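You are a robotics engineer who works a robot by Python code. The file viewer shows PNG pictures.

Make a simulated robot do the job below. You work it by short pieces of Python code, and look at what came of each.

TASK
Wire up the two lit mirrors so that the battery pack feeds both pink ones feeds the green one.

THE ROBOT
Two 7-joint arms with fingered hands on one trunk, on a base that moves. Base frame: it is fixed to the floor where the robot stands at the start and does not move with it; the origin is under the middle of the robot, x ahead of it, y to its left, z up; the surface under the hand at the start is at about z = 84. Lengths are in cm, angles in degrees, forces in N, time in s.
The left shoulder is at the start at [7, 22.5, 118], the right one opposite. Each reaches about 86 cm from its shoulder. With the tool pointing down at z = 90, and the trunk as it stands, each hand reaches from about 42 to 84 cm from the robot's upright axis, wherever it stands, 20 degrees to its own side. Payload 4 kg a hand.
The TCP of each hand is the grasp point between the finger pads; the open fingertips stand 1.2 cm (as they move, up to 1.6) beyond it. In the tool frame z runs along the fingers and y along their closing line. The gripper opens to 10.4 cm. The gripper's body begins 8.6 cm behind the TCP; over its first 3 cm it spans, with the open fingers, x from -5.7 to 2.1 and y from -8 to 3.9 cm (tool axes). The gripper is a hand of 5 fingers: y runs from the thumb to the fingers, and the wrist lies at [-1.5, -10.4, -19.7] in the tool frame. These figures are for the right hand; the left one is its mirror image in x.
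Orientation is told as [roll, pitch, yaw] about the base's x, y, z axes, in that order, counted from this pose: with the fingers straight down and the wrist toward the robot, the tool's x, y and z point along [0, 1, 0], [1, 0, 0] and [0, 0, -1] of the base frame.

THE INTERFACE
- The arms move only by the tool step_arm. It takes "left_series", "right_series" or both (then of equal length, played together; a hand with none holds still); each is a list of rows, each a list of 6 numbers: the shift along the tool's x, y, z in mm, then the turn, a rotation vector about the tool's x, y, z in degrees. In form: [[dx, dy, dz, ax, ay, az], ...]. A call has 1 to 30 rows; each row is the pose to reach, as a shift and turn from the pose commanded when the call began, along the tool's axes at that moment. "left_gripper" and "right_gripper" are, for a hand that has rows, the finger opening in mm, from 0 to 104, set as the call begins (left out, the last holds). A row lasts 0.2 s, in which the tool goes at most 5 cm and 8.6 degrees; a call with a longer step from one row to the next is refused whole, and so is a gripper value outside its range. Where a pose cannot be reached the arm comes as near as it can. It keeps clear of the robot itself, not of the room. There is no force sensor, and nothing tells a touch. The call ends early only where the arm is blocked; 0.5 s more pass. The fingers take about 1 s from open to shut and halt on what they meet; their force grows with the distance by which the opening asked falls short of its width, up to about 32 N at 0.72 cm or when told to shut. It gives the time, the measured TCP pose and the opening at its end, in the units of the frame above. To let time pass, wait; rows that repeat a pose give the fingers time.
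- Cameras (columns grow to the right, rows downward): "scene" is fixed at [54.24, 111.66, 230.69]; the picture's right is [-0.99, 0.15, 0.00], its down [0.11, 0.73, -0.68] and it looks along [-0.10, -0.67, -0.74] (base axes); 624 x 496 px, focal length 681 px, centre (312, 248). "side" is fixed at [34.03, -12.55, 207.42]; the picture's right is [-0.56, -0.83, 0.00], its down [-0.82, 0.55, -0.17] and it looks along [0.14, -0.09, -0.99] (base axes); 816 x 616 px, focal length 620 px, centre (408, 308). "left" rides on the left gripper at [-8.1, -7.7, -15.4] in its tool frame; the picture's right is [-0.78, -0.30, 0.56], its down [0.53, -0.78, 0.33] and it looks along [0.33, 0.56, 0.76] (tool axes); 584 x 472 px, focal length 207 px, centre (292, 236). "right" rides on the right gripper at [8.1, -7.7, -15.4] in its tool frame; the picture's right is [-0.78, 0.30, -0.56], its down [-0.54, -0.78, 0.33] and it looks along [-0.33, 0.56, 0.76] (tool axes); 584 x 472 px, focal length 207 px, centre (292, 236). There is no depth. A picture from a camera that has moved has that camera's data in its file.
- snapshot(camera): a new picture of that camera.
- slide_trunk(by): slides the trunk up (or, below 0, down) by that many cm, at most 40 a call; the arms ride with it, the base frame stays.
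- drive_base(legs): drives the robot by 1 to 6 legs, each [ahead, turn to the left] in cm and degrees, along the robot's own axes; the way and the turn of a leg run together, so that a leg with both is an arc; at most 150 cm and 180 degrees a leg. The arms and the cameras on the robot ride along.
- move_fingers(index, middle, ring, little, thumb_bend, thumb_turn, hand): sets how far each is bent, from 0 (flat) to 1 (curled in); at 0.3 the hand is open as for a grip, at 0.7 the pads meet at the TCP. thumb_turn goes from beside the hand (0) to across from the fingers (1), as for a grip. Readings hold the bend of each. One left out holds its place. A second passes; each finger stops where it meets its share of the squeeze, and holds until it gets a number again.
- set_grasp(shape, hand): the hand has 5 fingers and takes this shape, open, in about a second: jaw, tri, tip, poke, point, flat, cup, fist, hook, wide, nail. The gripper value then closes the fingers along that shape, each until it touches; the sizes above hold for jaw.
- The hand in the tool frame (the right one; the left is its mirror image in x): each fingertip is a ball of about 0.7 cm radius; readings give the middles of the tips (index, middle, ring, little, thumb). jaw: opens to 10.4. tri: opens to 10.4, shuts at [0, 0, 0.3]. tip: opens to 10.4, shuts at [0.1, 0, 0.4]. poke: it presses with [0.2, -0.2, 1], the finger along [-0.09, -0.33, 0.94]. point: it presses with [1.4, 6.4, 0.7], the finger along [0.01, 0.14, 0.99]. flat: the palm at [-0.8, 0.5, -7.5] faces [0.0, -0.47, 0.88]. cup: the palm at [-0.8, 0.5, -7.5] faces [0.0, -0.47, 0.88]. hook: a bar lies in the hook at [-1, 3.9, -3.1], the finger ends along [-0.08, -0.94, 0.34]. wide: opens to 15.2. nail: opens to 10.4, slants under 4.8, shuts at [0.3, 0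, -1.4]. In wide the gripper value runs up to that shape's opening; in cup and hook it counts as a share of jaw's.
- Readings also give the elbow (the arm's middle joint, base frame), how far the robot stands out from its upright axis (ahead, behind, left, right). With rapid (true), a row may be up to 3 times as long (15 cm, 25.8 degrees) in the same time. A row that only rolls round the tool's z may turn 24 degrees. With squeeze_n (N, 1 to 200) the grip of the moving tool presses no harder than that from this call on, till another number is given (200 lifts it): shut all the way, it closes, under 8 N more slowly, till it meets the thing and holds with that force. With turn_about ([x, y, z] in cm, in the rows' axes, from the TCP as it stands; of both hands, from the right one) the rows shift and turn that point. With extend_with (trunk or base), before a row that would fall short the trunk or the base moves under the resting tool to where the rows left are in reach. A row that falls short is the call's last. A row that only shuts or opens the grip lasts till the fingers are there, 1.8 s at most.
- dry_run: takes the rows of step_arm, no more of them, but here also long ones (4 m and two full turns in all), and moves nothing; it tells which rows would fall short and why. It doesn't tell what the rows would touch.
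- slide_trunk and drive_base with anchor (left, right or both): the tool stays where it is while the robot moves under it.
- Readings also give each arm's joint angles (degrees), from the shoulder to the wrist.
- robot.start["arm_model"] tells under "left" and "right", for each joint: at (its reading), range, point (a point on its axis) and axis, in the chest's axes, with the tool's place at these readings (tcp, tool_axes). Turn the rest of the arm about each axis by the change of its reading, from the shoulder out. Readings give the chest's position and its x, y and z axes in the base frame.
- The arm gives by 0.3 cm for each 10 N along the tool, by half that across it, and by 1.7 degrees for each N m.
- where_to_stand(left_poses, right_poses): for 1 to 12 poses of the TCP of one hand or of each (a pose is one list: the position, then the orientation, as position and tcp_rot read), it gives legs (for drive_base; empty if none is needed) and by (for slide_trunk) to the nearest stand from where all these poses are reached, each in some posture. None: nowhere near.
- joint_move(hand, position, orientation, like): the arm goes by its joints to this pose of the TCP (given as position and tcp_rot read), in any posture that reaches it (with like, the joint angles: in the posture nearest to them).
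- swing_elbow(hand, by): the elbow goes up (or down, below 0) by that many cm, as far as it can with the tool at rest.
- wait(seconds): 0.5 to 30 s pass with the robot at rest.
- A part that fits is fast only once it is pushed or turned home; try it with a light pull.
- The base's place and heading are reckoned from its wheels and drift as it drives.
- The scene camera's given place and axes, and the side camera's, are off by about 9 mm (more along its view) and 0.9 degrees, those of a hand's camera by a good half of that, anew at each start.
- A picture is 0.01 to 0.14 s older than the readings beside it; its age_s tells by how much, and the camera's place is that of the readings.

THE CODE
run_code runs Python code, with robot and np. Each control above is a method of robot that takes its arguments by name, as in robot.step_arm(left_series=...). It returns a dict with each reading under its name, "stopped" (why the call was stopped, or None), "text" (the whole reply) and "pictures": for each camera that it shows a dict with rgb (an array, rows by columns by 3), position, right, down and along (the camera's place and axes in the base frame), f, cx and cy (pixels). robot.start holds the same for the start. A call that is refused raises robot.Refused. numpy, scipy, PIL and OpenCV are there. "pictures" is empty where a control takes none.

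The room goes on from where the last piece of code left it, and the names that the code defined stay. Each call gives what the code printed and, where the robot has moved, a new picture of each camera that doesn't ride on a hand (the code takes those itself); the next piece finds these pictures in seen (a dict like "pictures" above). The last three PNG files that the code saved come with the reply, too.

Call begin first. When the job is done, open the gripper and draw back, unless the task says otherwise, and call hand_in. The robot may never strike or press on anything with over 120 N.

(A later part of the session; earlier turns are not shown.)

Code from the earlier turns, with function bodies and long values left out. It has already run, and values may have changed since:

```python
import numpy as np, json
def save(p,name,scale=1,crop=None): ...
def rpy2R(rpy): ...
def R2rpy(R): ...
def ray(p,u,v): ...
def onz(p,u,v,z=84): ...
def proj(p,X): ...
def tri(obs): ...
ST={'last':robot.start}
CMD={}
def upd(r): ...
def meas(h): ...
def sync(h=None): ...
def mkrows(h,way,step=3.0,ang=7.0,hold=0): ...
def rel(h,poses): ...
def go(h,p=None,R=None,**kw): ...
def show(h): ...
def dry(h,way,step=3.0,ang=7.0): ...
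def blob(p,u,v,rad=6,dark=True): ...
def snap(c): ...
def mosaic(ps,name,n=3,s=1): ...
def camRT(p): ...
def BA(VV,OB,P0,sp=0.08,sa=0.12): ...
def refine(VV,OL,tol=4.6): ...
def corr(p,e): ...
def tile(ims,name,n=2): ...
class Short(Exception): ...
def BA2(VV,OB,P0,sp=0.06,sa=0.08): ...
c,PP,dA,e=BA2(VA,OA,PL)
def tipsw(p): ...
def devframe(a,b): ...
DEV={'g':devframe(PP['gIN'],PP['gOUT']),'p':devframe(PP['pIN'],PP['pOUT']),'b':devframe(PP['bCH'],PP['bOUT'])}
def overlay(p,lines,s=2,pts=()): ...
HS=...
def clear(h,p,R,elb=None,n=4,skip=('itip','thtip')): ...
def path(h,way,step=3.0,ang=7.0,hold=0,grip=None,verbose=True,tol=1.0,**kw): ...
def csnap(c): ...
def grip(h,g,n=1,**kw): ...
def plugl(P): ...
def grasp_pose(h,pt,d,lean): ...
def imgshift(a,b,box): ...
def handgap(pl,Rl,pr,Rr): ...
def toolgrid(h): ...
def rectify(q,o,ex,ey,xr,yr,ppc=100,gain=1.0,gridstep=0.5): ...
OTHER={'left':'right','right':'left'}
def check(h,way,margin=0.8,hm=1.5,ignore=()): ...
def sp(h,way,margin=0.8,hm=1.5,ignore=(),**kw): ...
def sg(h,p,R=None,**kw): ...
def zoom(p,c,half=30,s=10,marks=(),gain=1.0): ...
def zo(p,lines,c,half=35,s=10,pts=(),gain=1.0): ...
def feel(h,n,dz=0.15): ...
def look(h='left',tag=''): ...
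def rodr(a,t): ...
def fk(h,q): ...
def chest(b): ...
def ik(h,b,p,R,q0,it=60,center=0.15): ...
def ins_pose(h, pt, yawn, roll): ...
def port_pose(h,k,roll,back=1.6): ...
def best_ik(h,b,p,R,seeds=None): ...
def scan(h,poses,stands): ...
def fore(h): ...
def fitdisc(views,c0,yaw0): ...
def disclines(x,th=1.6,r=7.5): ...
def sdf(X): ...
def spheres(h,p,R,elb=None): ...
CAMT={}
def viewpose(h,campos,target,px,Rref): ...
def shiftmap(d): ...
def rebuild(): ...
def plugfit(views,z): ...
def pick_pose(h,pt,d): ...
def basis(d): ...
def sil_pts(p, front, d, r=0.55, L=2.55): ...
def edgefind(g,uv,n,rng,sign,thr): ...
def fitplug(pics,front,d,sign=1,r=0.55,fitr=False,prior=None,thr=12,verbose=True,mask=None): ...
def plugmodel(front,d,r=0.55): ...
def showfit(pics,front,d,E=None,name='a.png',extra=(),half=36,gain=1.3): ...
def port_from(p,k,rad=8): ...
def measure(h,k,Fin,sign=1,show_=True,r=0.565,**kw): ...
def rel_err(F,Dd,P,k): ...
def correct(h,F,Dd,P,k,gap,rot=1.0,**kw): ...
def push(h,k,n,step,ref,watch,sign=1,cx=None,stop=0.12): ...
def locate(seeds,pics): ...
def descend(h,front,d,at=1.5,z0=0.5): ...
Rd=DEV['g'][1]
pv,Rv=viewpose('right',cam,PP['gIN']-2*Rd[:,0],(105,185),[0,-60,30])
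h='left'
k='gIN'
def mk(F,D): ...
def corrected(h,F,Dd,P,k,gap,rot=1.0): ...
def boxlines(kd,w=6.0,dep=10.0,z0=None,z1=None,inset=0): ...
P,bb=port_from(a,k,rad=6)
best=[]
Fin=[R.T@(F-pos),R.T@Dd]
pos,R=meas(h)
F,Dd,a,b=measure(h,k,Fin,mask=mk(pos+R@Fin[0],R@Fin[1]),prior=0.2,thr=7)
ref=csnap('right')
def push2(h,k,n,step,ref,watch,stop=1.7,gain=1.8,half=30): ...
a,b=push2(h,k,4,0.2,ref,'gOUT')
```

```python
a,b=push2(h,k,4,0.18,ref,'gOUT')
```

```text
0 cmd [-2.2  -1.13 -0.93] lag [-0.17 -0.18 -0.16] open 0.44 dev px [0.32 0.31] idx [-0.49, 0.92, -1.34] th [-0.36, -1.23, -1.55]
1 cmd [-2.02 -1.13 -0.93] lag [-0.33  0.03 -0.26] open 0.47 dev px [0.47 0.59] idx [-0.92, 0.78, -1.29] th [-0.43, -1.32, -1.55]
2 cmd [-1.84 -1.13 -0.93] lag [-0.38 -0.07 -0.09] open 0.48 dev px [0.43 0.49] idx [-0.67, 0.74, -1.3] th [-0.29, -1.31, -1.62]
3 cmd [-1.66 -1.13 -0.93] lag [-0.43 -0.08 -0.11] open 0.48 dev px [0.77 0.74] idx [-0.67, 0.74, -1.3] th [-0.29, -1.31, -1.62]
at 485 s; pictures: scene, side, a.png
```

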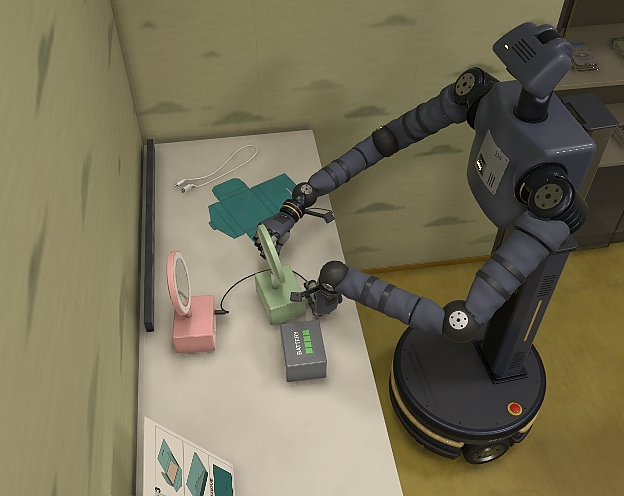

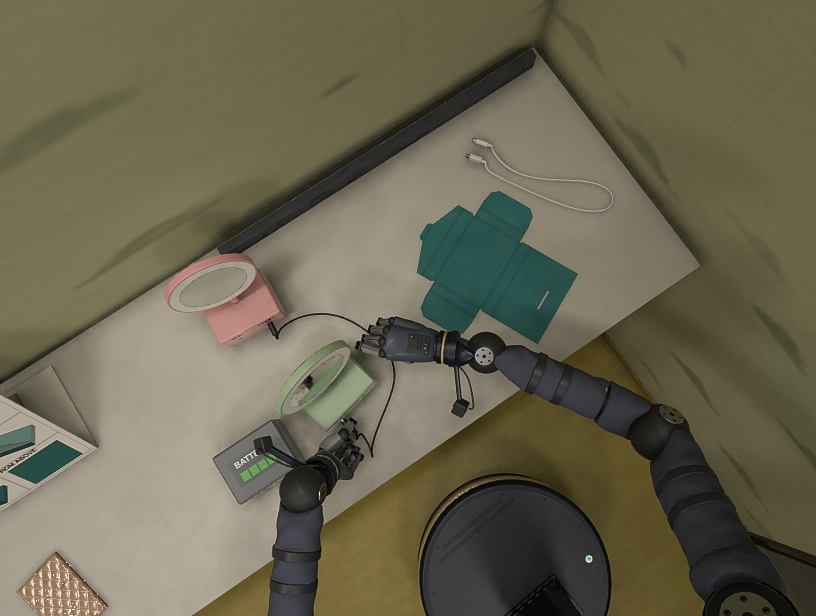

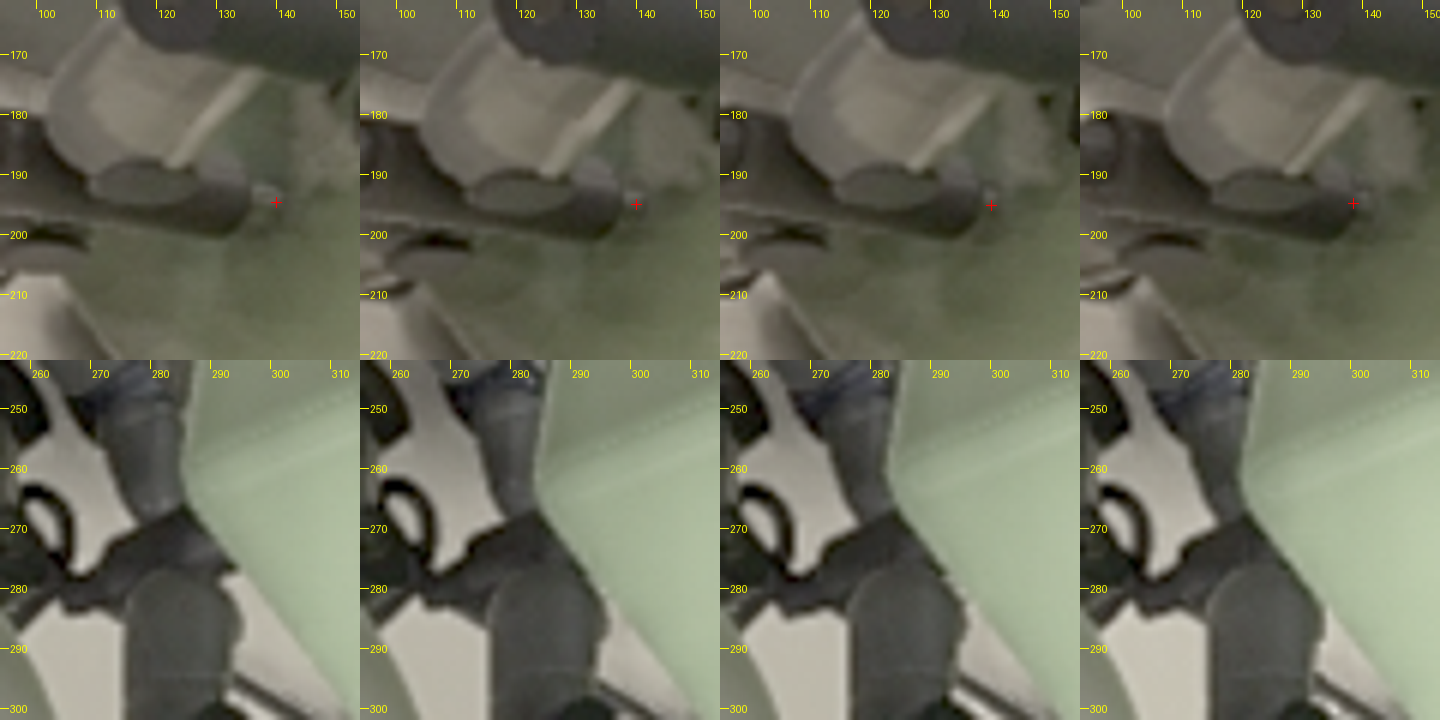

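```python
a,b=push2(h,k,3,0.17,ref,'gOUT',stop=2.6)
print(clear(h,*meas(h),n=4))
```

```text
0 cmd [-1.49 -1.13 -0.93] lag [-0.54 -0.16 -0.11] open 0.48 dev px [0.92 1.12] idx [-0.67, 0.74, -1.3] th [-0.29, -1.31, -1.62]
1 cmd [-1.32 -1.13 -0.93] lag [-0.47  0.01 -0.18] open 0.5 dev px [ 0.79 -0.09] idx [-0.67, 0.74, -1.3] th [-0.29, -1.31, -1.62]
2 cmd [-1.15 -1.13 -0.93] lag [-0.42  0.04 -0.15] open 0.51 dev px [ 0.91 -0.57] idx [-0.67, 0.74, -1.3] th [-0.32, -1.16, -1.68]
[(0.2, 'gbox', 'th2'), (0.3, 'table', 'i2'), (2.4, 'bbox', 'palm2'), (3.2, 'gdisc', 'cam')]
at 487 s; pictures: scene, side, a.png
```

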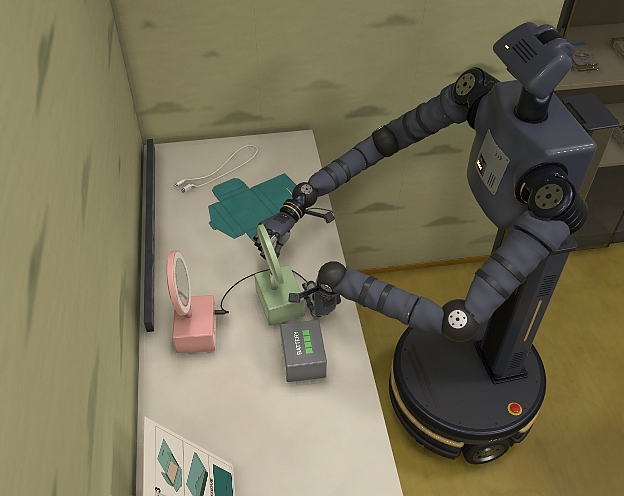

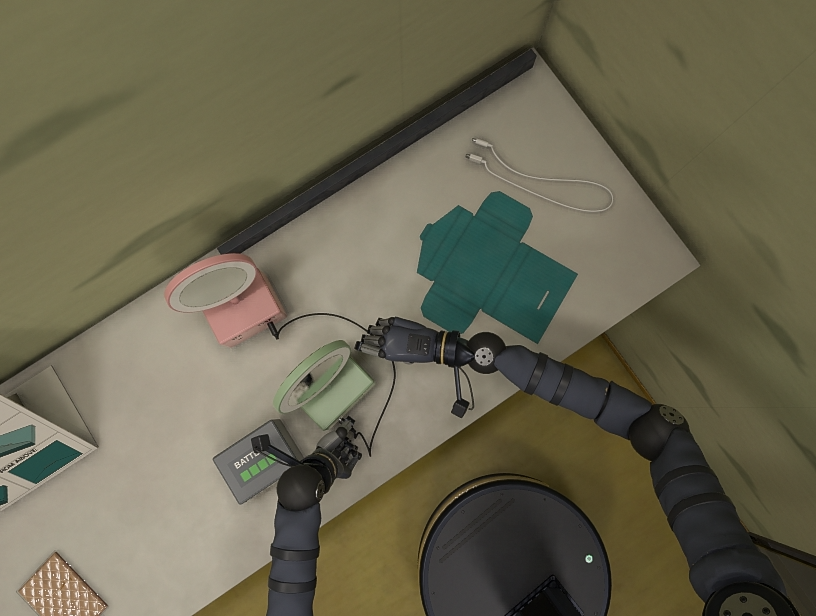

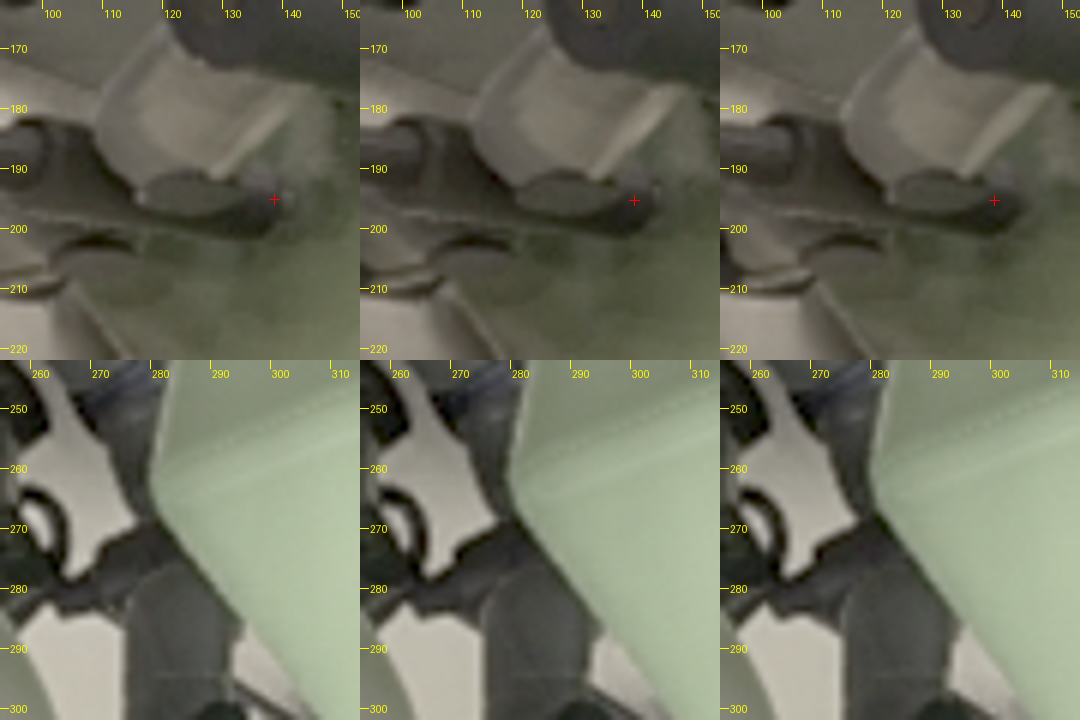

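```python
nn=Rd[:,0]
go(h,CMD[h][0]-0.4*nn,hold=2)
a=csnap('right'); b=csnap('left'); print(Rd.T@(meas(h)[0]-CMD[h][0]))
tile([zoom(ref,(160,215),70,5,gain=1.6),zoom(a,(160,215),70,5,gain=1.6)],'a.png')
zoom(a,(135,194),25,20,gain=2.2).save('b.png')
```

```text
left p [38.46 -2.59 87.14] rpy [5.5, 59.4, 115.3] err [-0.16 -0.07 -0.06] 0.3 open 0.5 elb [8.63, 26.32, 106.75] q [50.8, 24.0, -60.6, 76.0, 67.6, -72.8, 147.6] t 487.3
[-0.17 -0.03 -0.06]
at 487 s; pictures: scene, side, a.png, b.png
```

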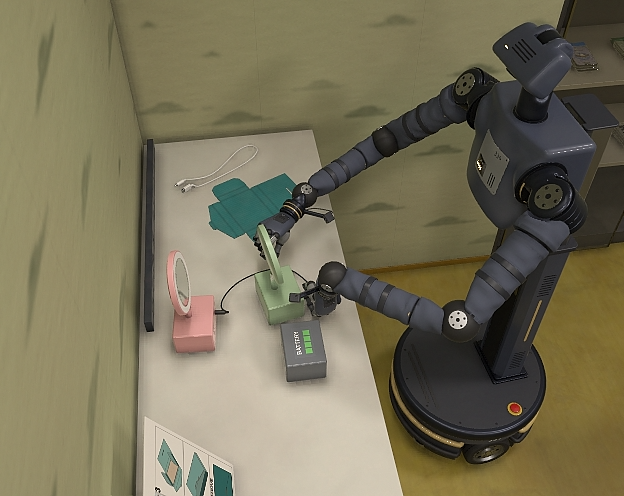

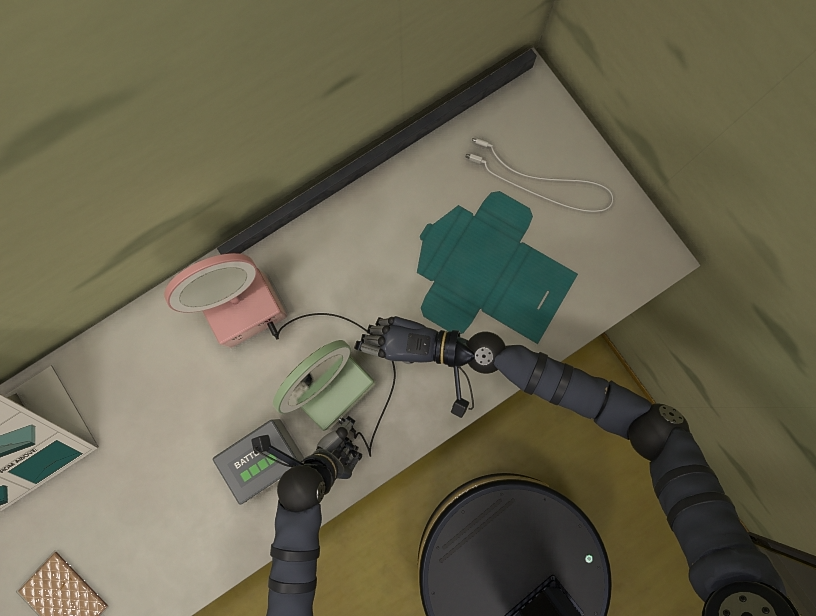

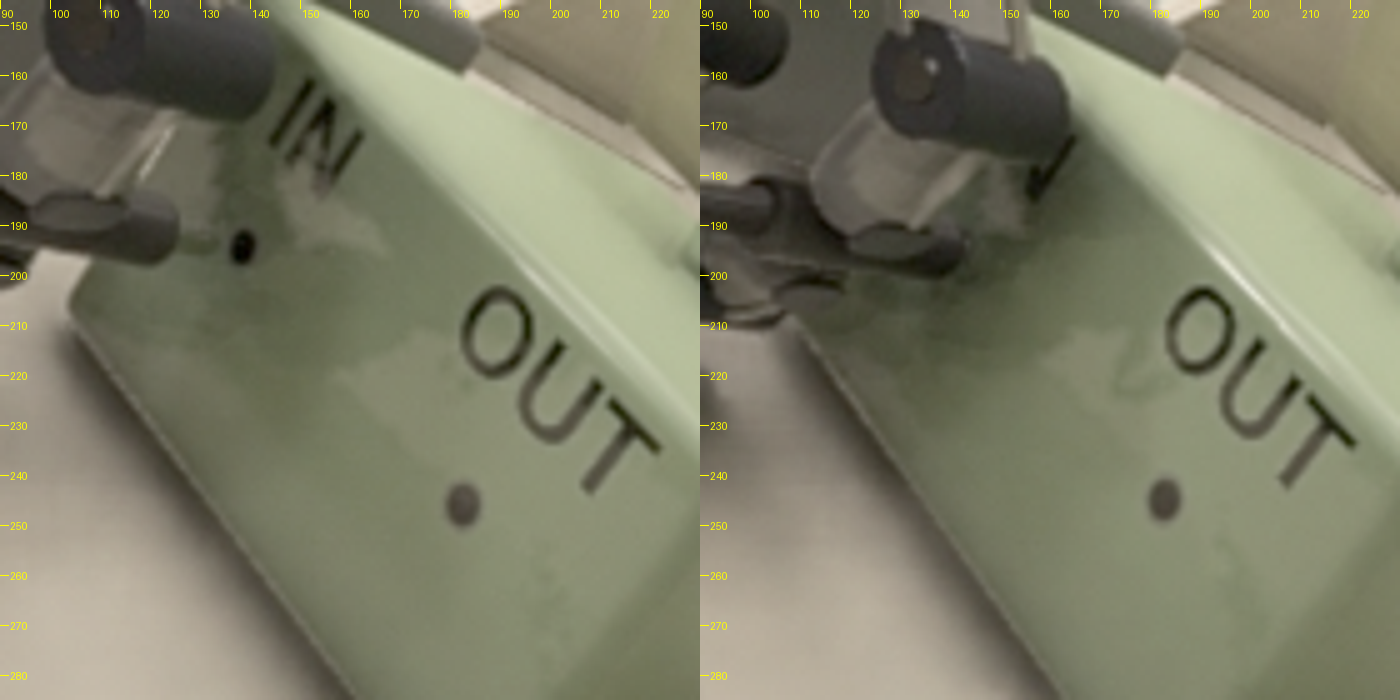

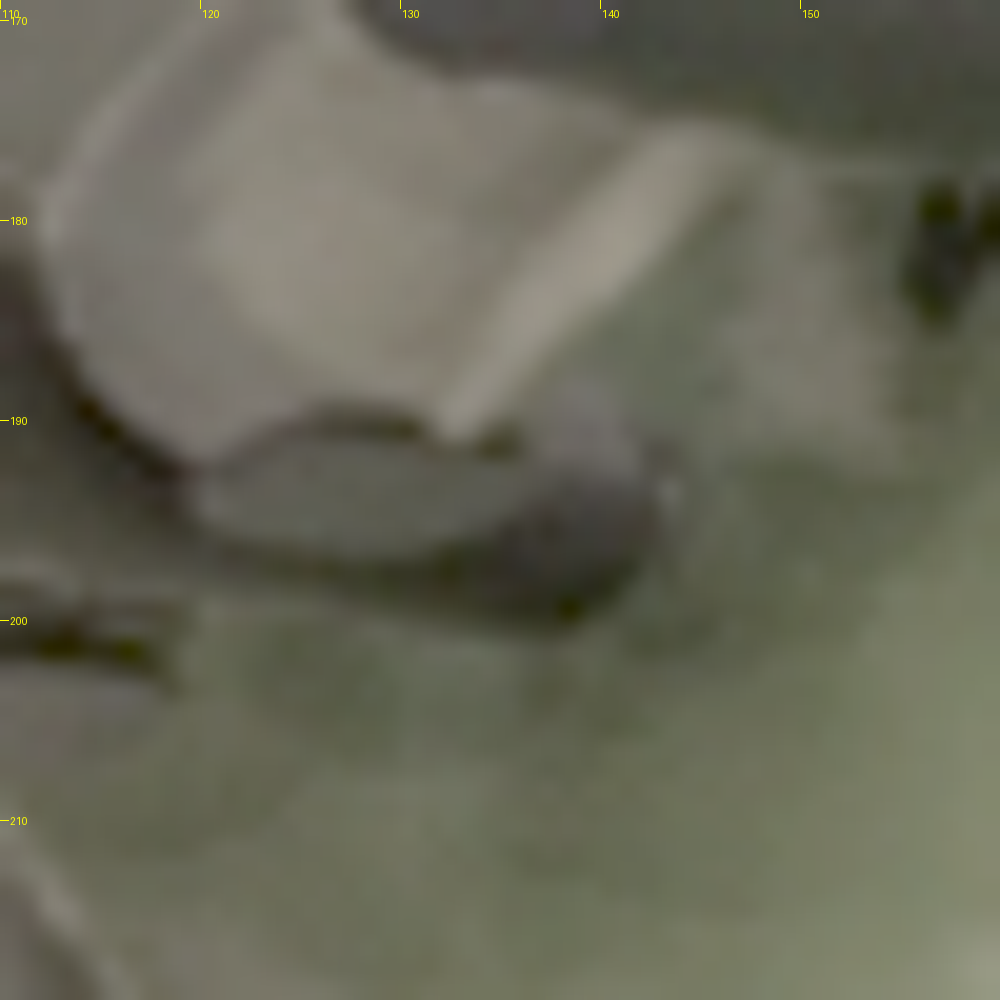

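```python
pos,R=meas(h)
X,r,nm=spheres(h,pos,R)
for x,rr,n_ in zip(X,r,nm): print(n_,(DEV['g'][1].T@(x-DEV['g'][0])).round(1),rr)
zoom(b,(290,285),50,10,gain=1.8).save('a.png')
s=csnap('side'); zoom(s,(335,410),50,10,gain=1.5).save('b.png')
print(HS)
```

```text
cam [ 6.  13.  14.1] 2.5
stalk [ 2.6 12.1 13.1] 1.5
wrist [-4.  13.5 18.1] 3.9
flange [-3.9 11.3 12.9] 3.8
palm1 [-3.9  9.8  9.1] 4.0
palm2 [-4.2  9.4  4.8] 3.6
palmL [-6.6  8.7  2.4] 2.0
palmI [-2.2  9.5  2.1] 2.0
i1 [-2.2  8.8 -0.8] 1.2
i2 [-2.   6.4 -2.5] 1.0
itip [-1.8  4.2 -1.7] 0.8
m [-3.4  6.7 -0.9] 1.2
r [-5.1  6.8 -0.4] 1.2
l [-6.6  7.1  0.3] 1.2
mt [-3.   5.7  1.8] 0.7
rt [-4.6  5.9  2.7] 0.7
lt [-5.8  6.2  3.1] 0.7
th1 [-1.8  6.7  5.9] 2.0
th2 [-1.2  2.5  4.2] 1.0
thtip [-1.4  2.4  1.3] 0.8
[[  8.5   -8.4  -16.3    2.5 ]
 [  5.    -7.5  -15.4    1.5 ]
 [ -1.5  -10.4  -19.7    3.9 ]
 [ -1.5   -7.   -15.2    3.8 ]
 [ -1.5   -4.5  -12.     4.  ]
 [ -1.7   -1.    -9.5    3.6 ]
 [ -4.     1.    -8.     2.  ]
 [  0.5    1.2   -8.     2.  ]
 [  0.5    3.3   -6.     1.2 ]
 [  0.4    3.6   -3.     1.  ]
 [  0.3    1.8   -1.5    0.8 ]
 [ -1.     2.5   -4.3    1.2 ]
 [ -2.7    2.3   -4.8    1.2 ]
 [ -4.2    2.    -5.5    1.2 ]
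 [ -0.9   -0.4   -4.7    0.7 ]
 [ -2.5   -0.8   -5.5    0.7 ]
 [ -3.6   -0.85  -6.1    0.7 ]
 [  0.3   -3.5   -7.5    2.  ]
 [  0.3   -4.2   -3.     1.  ]
 [  0.3   -1.8   -1.5    0.8 ]]
at 487 s; pictures: a.png, b.png
```

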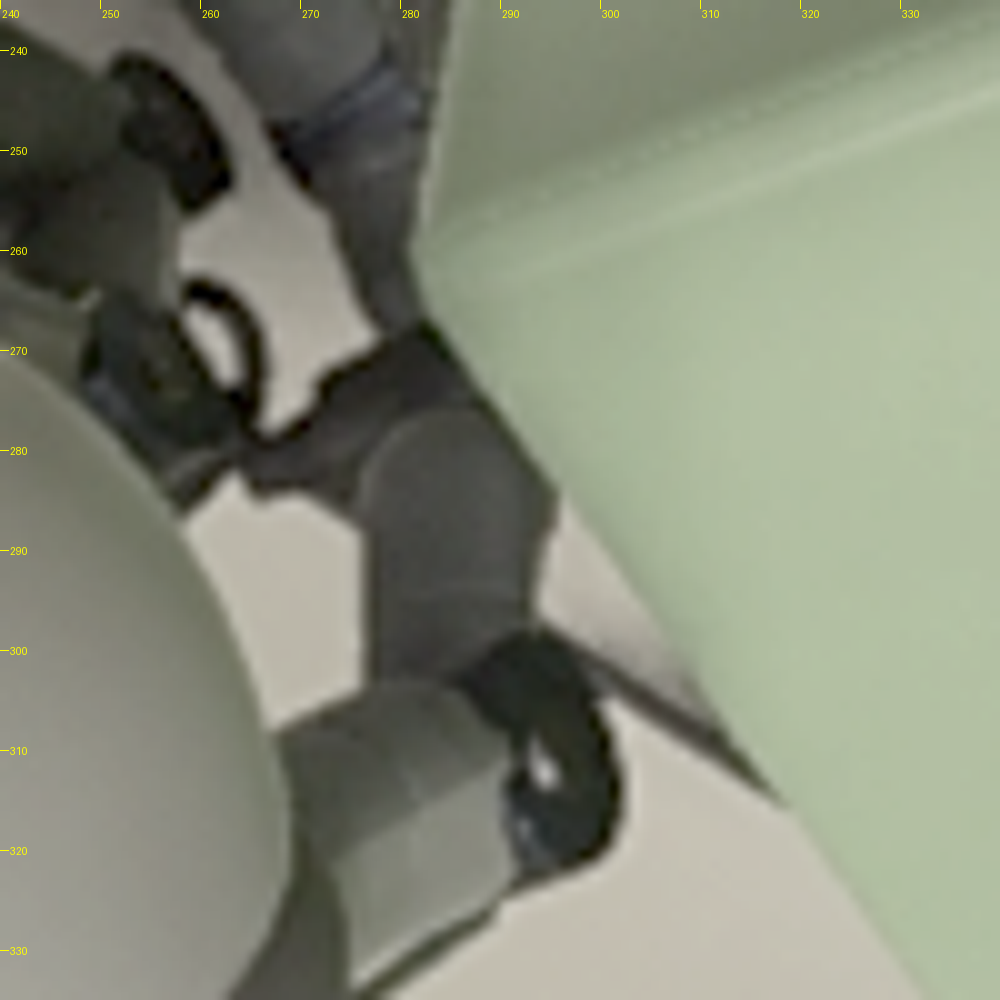

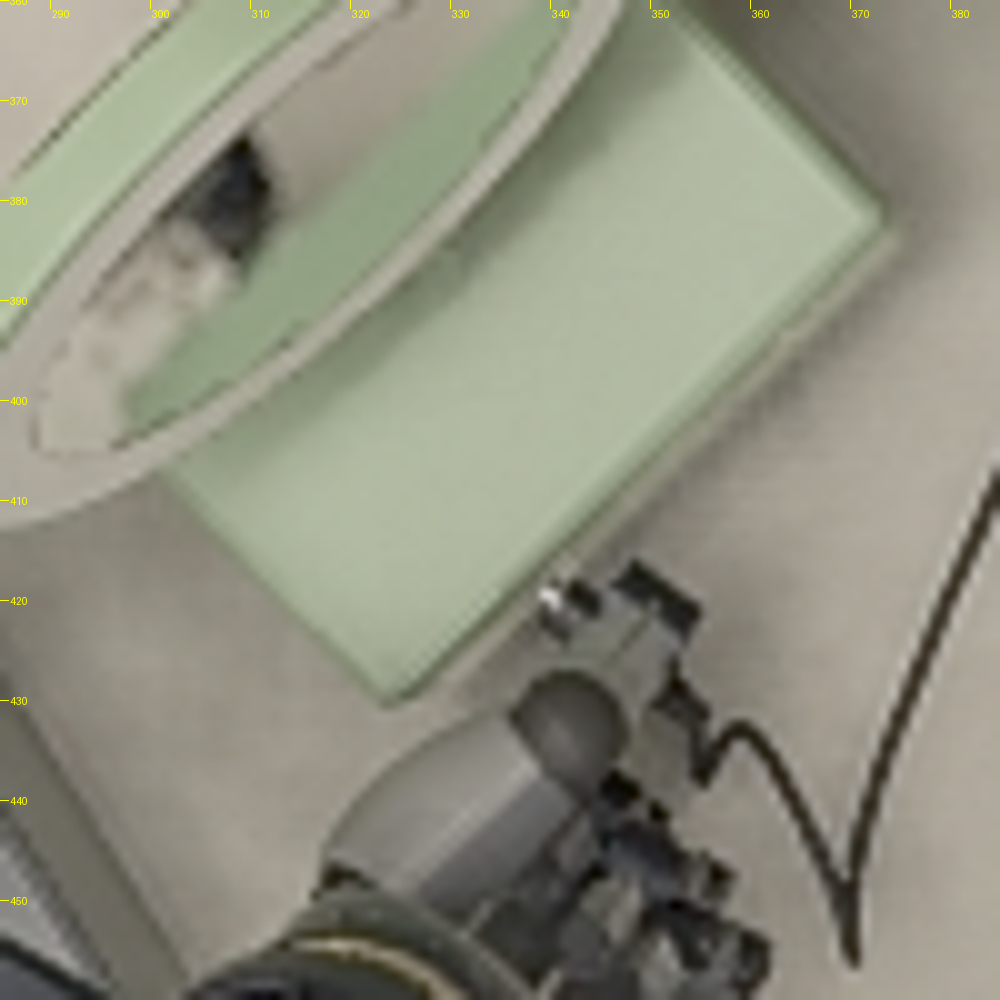

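```python
PP['gIN']=PP['gIN']+np.array([0.02,-0.08,0.04])+0.25*nn; PP['gOUT']=PP['gOUT']+np.array([0.0,-0.03,0.03])+0.02*nn; rebuild(); Rd=DEV['g'][1]; nn=Rd[:,0]; P=PP['gIN'].copy()
print(np.degrees(np.arctan2(nn[1],nn[0])))
def backR(kd,t,side=1):
    Rd=DEV[kd][1]; t=np.radians(t); z=np.cos(t)*Rd[:,1]*side-np.sin(t)*Rd[:,2]; y=Rd[:,0]; return np.stack([np.cross(y,z),y,z],1)
RB=backR('g',35); print(R2rpy(RB))
tipt=np.array([-1.1,5.9,0.4])
def dv(x,y,z): o,Rd=DEV['g']; return o+Rd@np.array([x,y,z-o[2]])
pB=dv(10.7,-2,89.6)-RB@tipt; print(pB, pB+RB@CAMT['right'][0], pB+RB@[-1.5,-10.4,-19.7])
p0=pB-12*RB[:,2]+2*nn
wv=[(pv+[-1,-5,3],Rv),(p0,RB)]
print(check('right',wv)); r=dry('right',wv+[(pB+2*nn,RB),(pB,RB)])
```

```text
10.154444963335939
[55.    0.   10.15]
[45.72 -4.99 90.73] [ 39.2  -13.78 105.72] [ 38.48 -23.56 100.8 ]
((4.7, 'gdisc', 'i2'), (np.float64(13.1), 'th2', 'itip'), np.True_)
every row is in reach
right fingertips at the last pose, as now bent (base frame): [[47.8, -5.4, 91.6], [46.0, -9.2, 92.7], [46.0, -10.8, 91.8], [46.1, -12.0, 91.3], [43.9, -6.2, 91.8]]
at 487 s; pictures: scene, side
```

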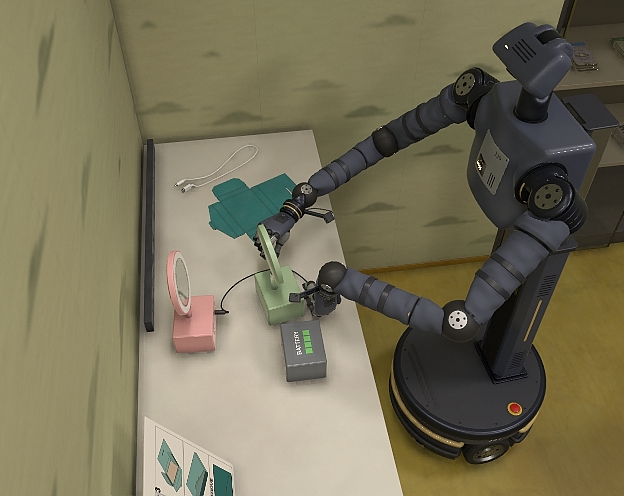

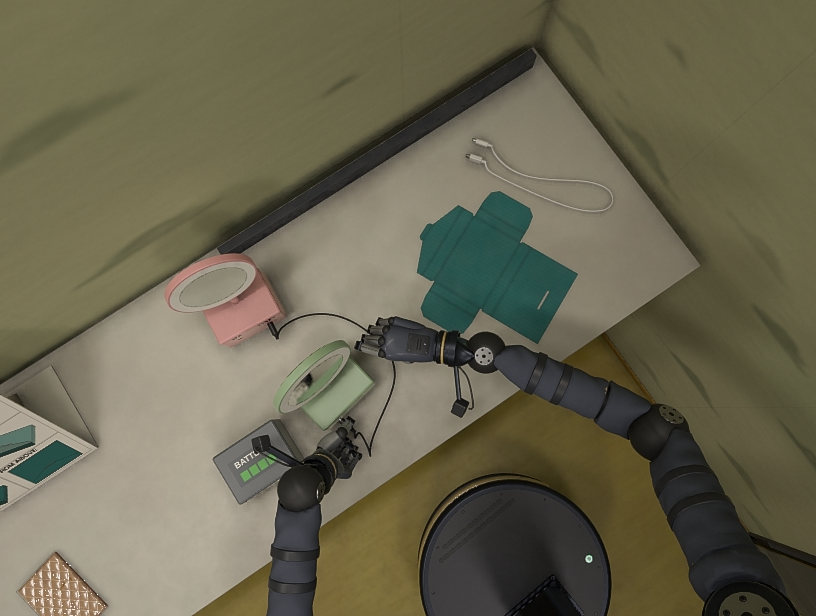

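```python
sp('right',wv,step=2.5)
r=upd(robot.set_grasp(shape='jaw',hand='right'))
r=upd(robot.move_fingers(thumb_bend=0.1,hand='right')); print(r['right_fingertips'],r['right_bend']); show('left');show('right')
a=csnap('right'); overlay(a,boxlines('g',w=6.3),2,[PP['gIN'],PP['gOUT']]).save('a.png'); print(a['tips'])
```

```text
right p [ 49.14 -14.1   97.64] rpy [55.0, 0.4, 9.9] err [-0.28  0.22  0.03] 0.5 open 2.35 elb [15.64, -46.7, 114.91] q [67.3, 33.9, -81.0, 61.9, 128.8, -28.5, 4.9] t 490.5
[[0.58, 5.77, 0.24], [-1.14, 5.92, 0.44], [-2.8, 5.96, 0.0], [-4.15, 5.52, -1.81], [-0.1, -6.7, -0.07]] [0.3, 0.3, 0.3, 0.33, 0.33, 0.97]
left p [38.47 -2.59 87.13] rpy [5.5, 59.4, 115.3] err [-0.15 -0.07 -0.07] 0.3 open 0.5 elb [8.44, 26.34, 106.85] q [50.9, 24.1, -60.6, 76.2, 67.7, -73.0, 147.7] t 493.2
right p [ 49.35 -14.11  97.49] rpy [54.8, 0.4, 10.0] err [-0.07  0.21 -0.12] 0.5 open 11.0 elb [15.14, -46.75, 114.7] q [67.1, 33.7, -80.7, 61.4, 128.9, -28.7, 4.4] t 493.2
[[0.58, 5.77, 0.24], [-1.14, 5.92, 0.44], [-2.8, 5.96, 0.0], [-4.15, 5.52, -1.81], [-0.1, -6.7, -0.07]]
at 493 s; pictures: scene, side, a.png
```

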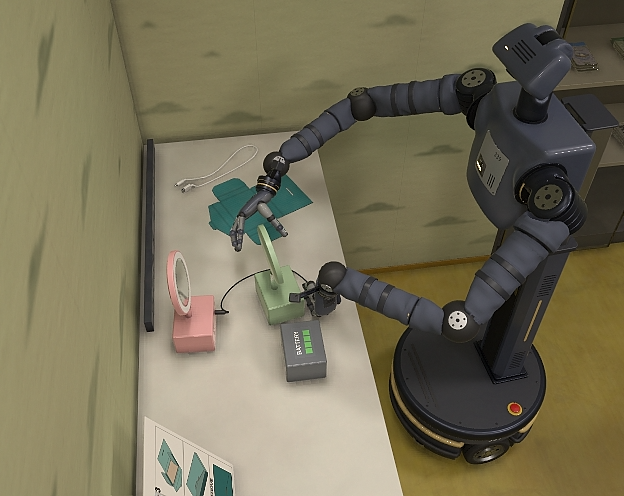

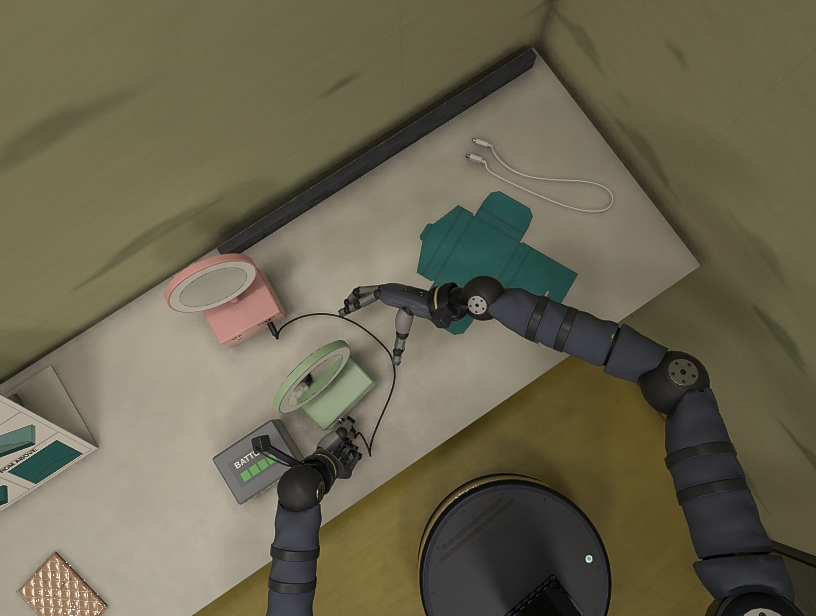

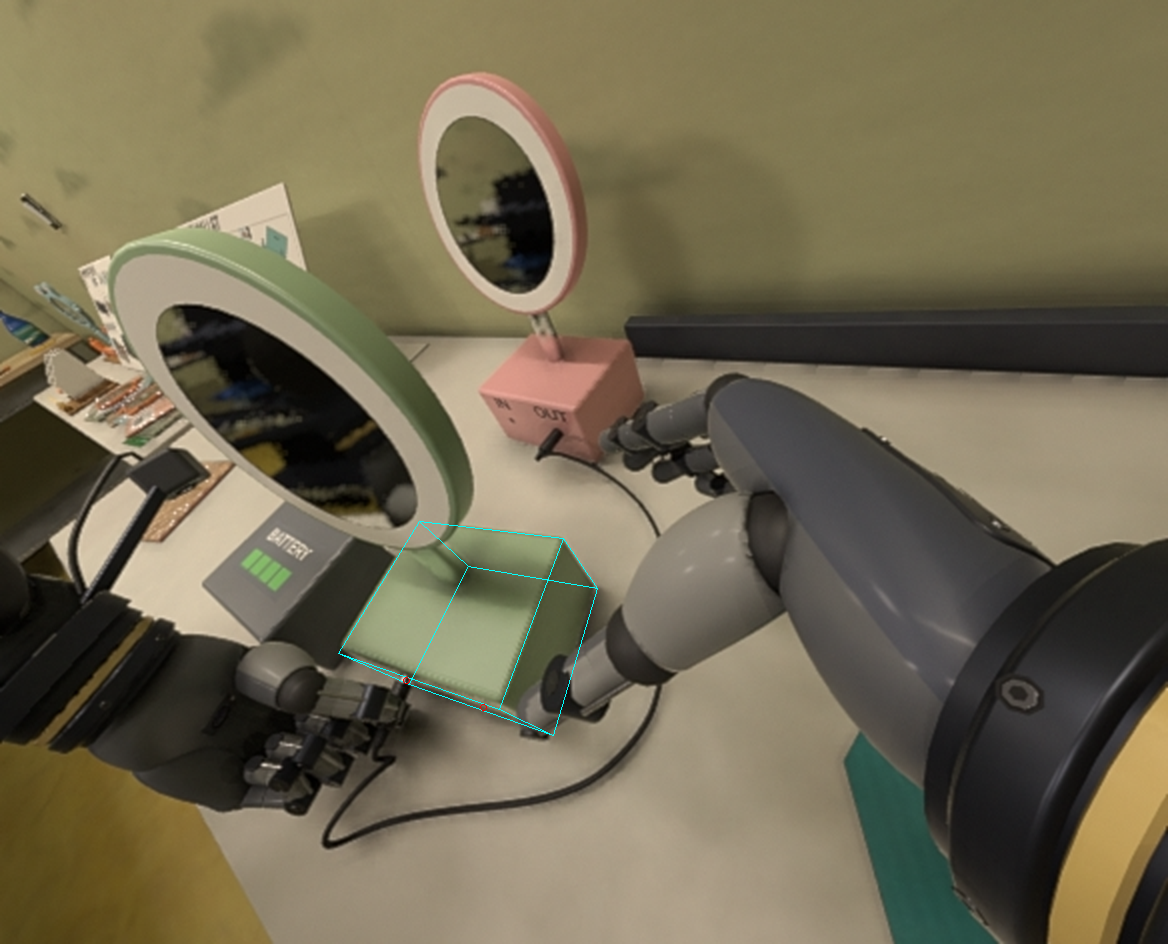

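```python
r=upd(robot.set_grasp(shape='wide',hand='right')); print(r['right_fingertips'],r['right_bend'],r['right_opening'])
r=upd(robot.move_fingers(index=0.3,middle=0.3,ring=0.3,little=0.3,hand='right')); print(r['right_fingertips'],r['right_bend'],r['right_opening'])
a=csnap('right'); overlay(a,boxlines('g',w=6.3),2,[PP['gIN'],PP['gOUT']]).save('a.png')
```

```text
[[0.63, 8.2, -1.3], [-1.1, 8.21, -1.12], [-2.76, 7.84, -1.36], [-4.47, 7.53, -3.32], [-0.01, -8.31, -1.32]] [0.15, 0.17, 0.16, 0.03, 0.0, 1.0] 14.97
[[0.79, 7.92, -1.02], [-1.18, 7.85, -0.86], [-2.94, 7.8, -1.16], [-4.77, 7.12, -3.0], [0.08, -8.32, -1.49]] [0.17, 0.18, 0.17, 0.1, 0.0, 1.0] 14.75
at 495 s; pictures: scene, side, a.png
```

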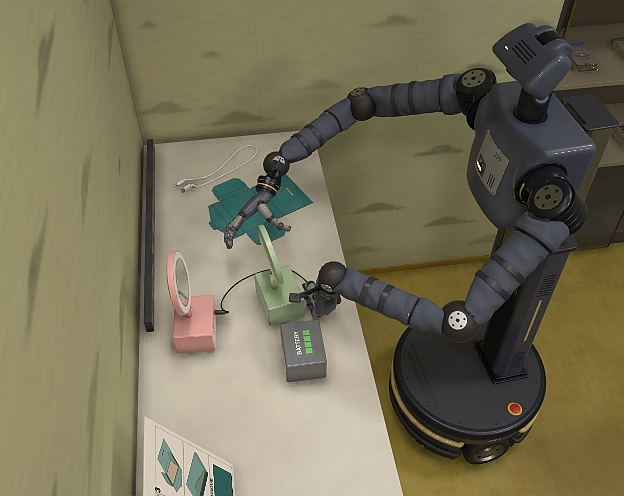

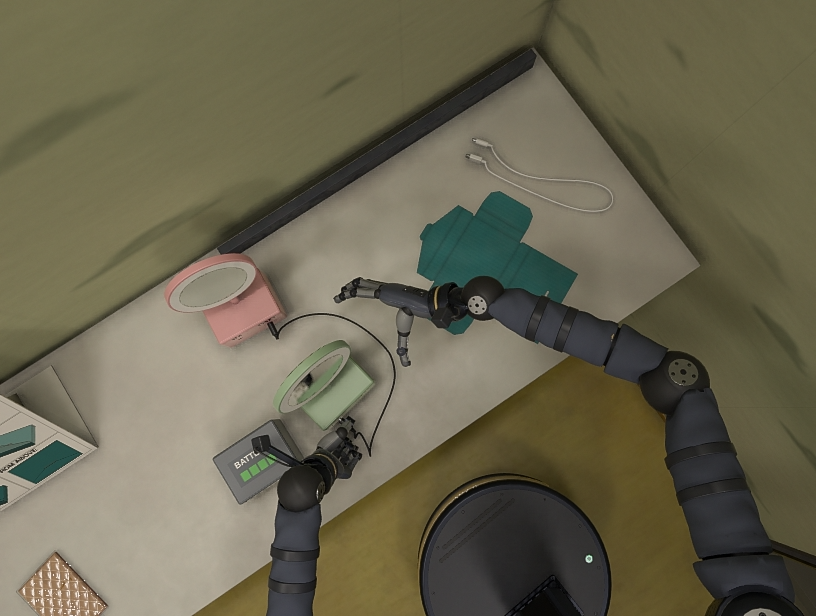

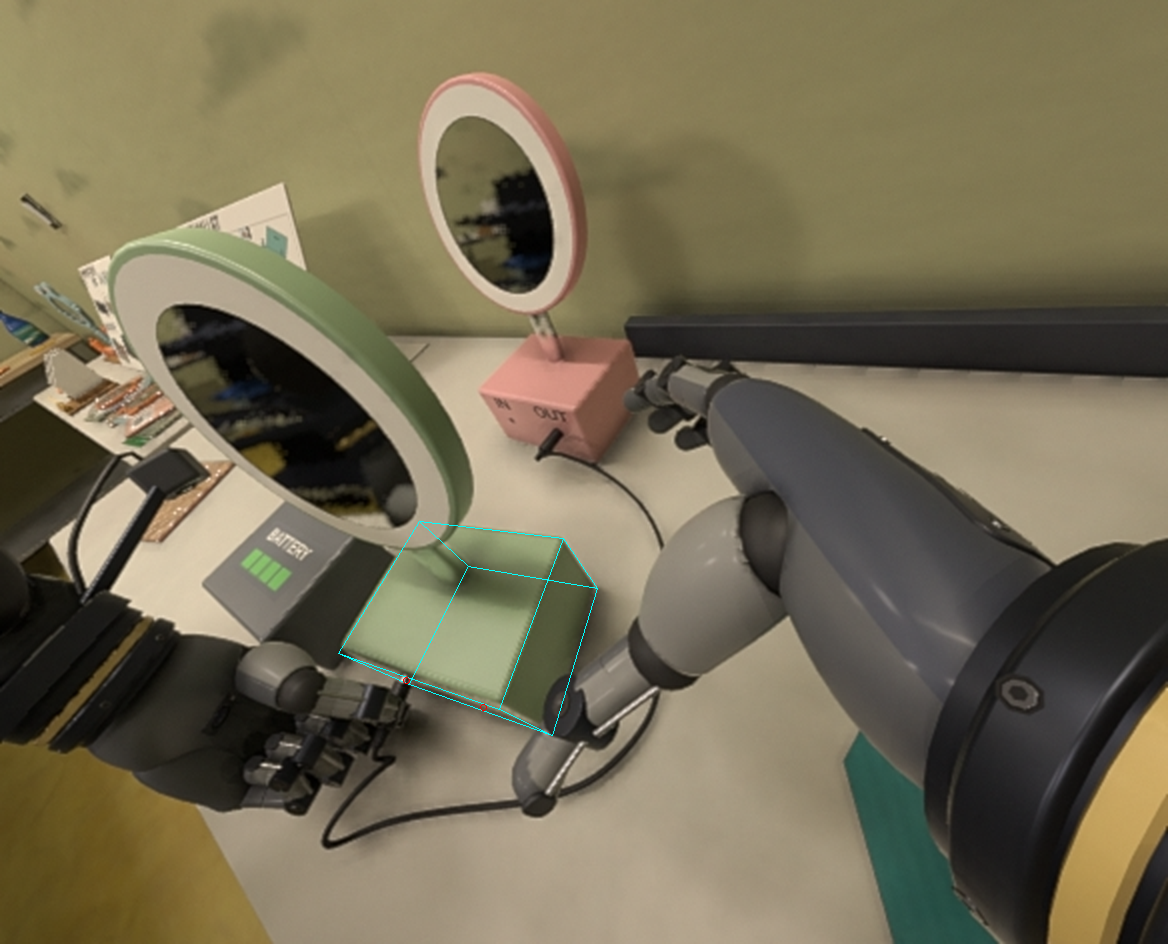

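```python
r=upd(robot.step_arm(right_series=[[0]*6],squeeze_n=30)); print(r['text'][-600:])
r=upd(robot.move_fingers(index=0.33,middle=0.33,ring=0.33,little=0.33,hand='right')); print(r['right_fingertips'],r['right_bend'],r['right_opening'])
r=upd(robot.wait(seconds=1)); print(r['right_fingertips'],r['right_bend'],r['right_opening'], r['left_opening'],r['left_fingertips'])
```

```text
e: fingers
right_bend: [0.25, 0.27, 0.28, 0.25, 0.0, 1.0]
right_fingertips: [[0.69, 6.71, -0.13], [-1.11, 6.47, 0.21], [-2.82, 6.2, -0.13], [-4.44, 6.13, -2.25], [0.08, -8.32, -1.49]]
right_joint angles: [67.1, 33.7, -80.7, 61.4, 128.9, -28.7, 4.5]
right_elbow: [15.14, -46.75, 114.7]
right joints allow a turn about the tool's z of: [90.0, -40.0]
trunk travel left (down, up): [-75.2, 18.8]
robot x, y, heading: [-20.91, -9.9, 4.0]
stands out: [77.8, 27.0, 42.5, 46.2]
chest position: [-20.73, -9.95, 125.52]
chest axes: [[0.9978, 0.0664, 0.0008], [-0.0664, 0.9978, -0.0002], [-0.0008, 0.0001, 1.0]]
[[0.61, 5.32, 0.56], [-1.12, 5.44, 0.4], [-2.75, 5.43, 0.04], [-4.29, 5.53, -1.86], [0.04, -8.31, -1.42]] [0.33, 0.33, 0.33, 0.33, 0.0, 1.0] 12.34
[[0.61, 5.32, 0.56], [-1.12, 5.44, 0.4], [-2.75, 5.43, 0.04], [-4.29, 5.53, -1.86], [0.04, -8.31, -1.42]] [0.33, 0.33, 0.33, 0.33, 0.0, 1.0] 12.32 0.5 [[-0.67, 0.74, -1.3], [0.76, -0.17, -5.91], [2.58, -0.39, -6.52], [3.68, -0.54, -7.03], [-0.31, -1.21, -1.68]]
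at 498 s; pictures: scene, side
```

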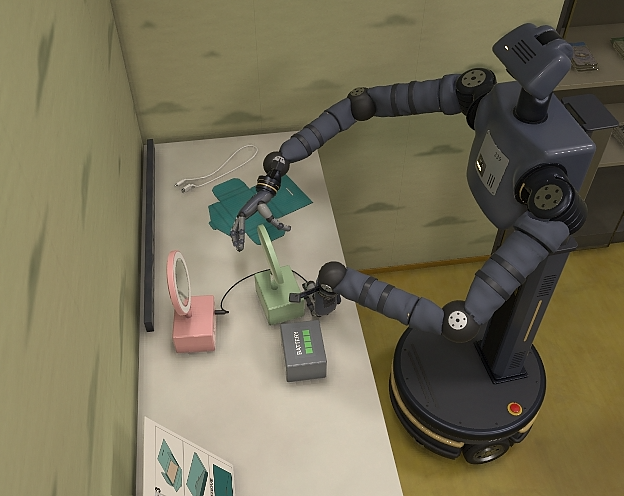

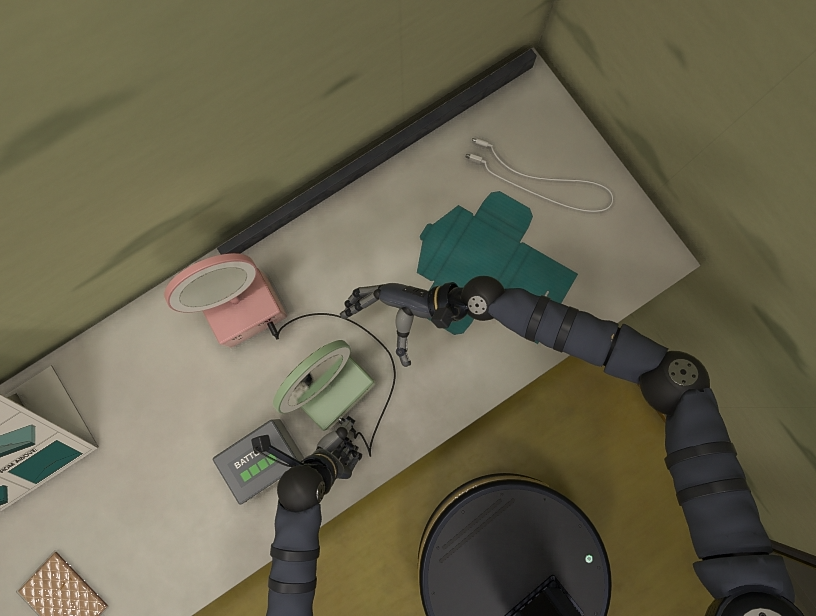

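```python
RB=rodr([0,0,1],np.radians(25))@backR('g',35); print(R2rpy(RB))
tipt=np.array([-1.12,5.44,0.4])
pB=dv(10.7,-1.5,89.3)-RB@tipt
JS=np.array([[0.61,5.32,0.56,.7],[-1.12,5.44,0.4,.7],[-2.75,5.43,0.04,.7],[-4.29,5.53,-1.86,.7],[0.04,-8.31,-1.42,.8],[0,-7,-4,1.1],[0.3,-3.5,-7,2.0],[0.5,4.9,-3.5,1.1],[-1.1,4.9,-3.5,1],[-2.8,4.9,-3.5,1],[-4.3,4.8,-4.5,1],[0.5,2.5,-7.5,1.4],[-1.7,-1,-9.5,3.6],[-4,1,-8,2],[0.5,1.2,-8,2],[8.5,-8.4,-16.3,2.5]])
JN='it mt rt lt tht th2 th1 i2 m2 r2 l2 i1 palm palmL palmI cam'.split()
def jclear(p,R,side=1):
    S=JS.copy(); S[:,0]*=side
    X=p+S[:,:3]@R.T; o=[]
    for k_,d in sdf(X).items():
        d=d-S[:,3]; o+=[(round(float(d[j]),1),k_,JN[j]) for j in range(len(d))]
    return sorted(o)[:9]
print(pB,jclear(pB,RB))
for t in (12,8,4,0): print(t,jclear(pB-t*RB[:,2]+2*nn,RB)[:3])
wB=[(pB-9*RB[:,2]+2*nn,RB),(pB+2*nn,RB),(pB,RB)]
r=dry('right',wB)
```

```text
[55.    0.   35.15]
[46.86 -6.63 90.45] [(-0.6, 'gbox', 'it'), (0.0, 'gbox', 'mt'), (0.5, 'gbox', 'rt'), (0.6, 'gbox', 'i2'), (0.6, 'gbox', 'm2'), (1.0, 'gbox', 'r2'), (1.6, 'gbox', 'lt'), (1.6, 'gbox', 'tht'), (1.8, 'gbox', 'l2')]
12 [(8.5, 'gbox', 'it'), (8.6, 'gbox', 'mt'), (9.1, 'gbox', 'rt')]
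8 [(5.4, 'gbox', 'it'), (5.4, 'gbox', 'mt'), (5.9, 'gbox', 'rt')]
4 [(3.0, 'gbox', 'it'), (3.4, 'gbox', 'mt'), (3.9, 'gbox', 'rt')]
0 [(1.2, 'gbox', 'tht'), (1.4, 'gbox', 'it'), (2.0, 'gbox', 'mt')]
right hand would fall short: row 3, 4, 5, 6, 7, 8 (row 3: the arm is stretched; short by 0.9 cm and 5.0 degrees; the last pose is in reach with the trunk moved by -5.0 cm; with extend_with the robot looks for a place from which the rows are in reach)
right fingertips at the last pose, as now bent (base frame): [[50.7, -2.8, 90.6], [51.5, -3.5, 89.3], [52.2, -4.6, 88.1], [53.5, -6.5, 88.0], [40.6, -12.3, 91.4]]
at 498 s; pictures: scene, side
```

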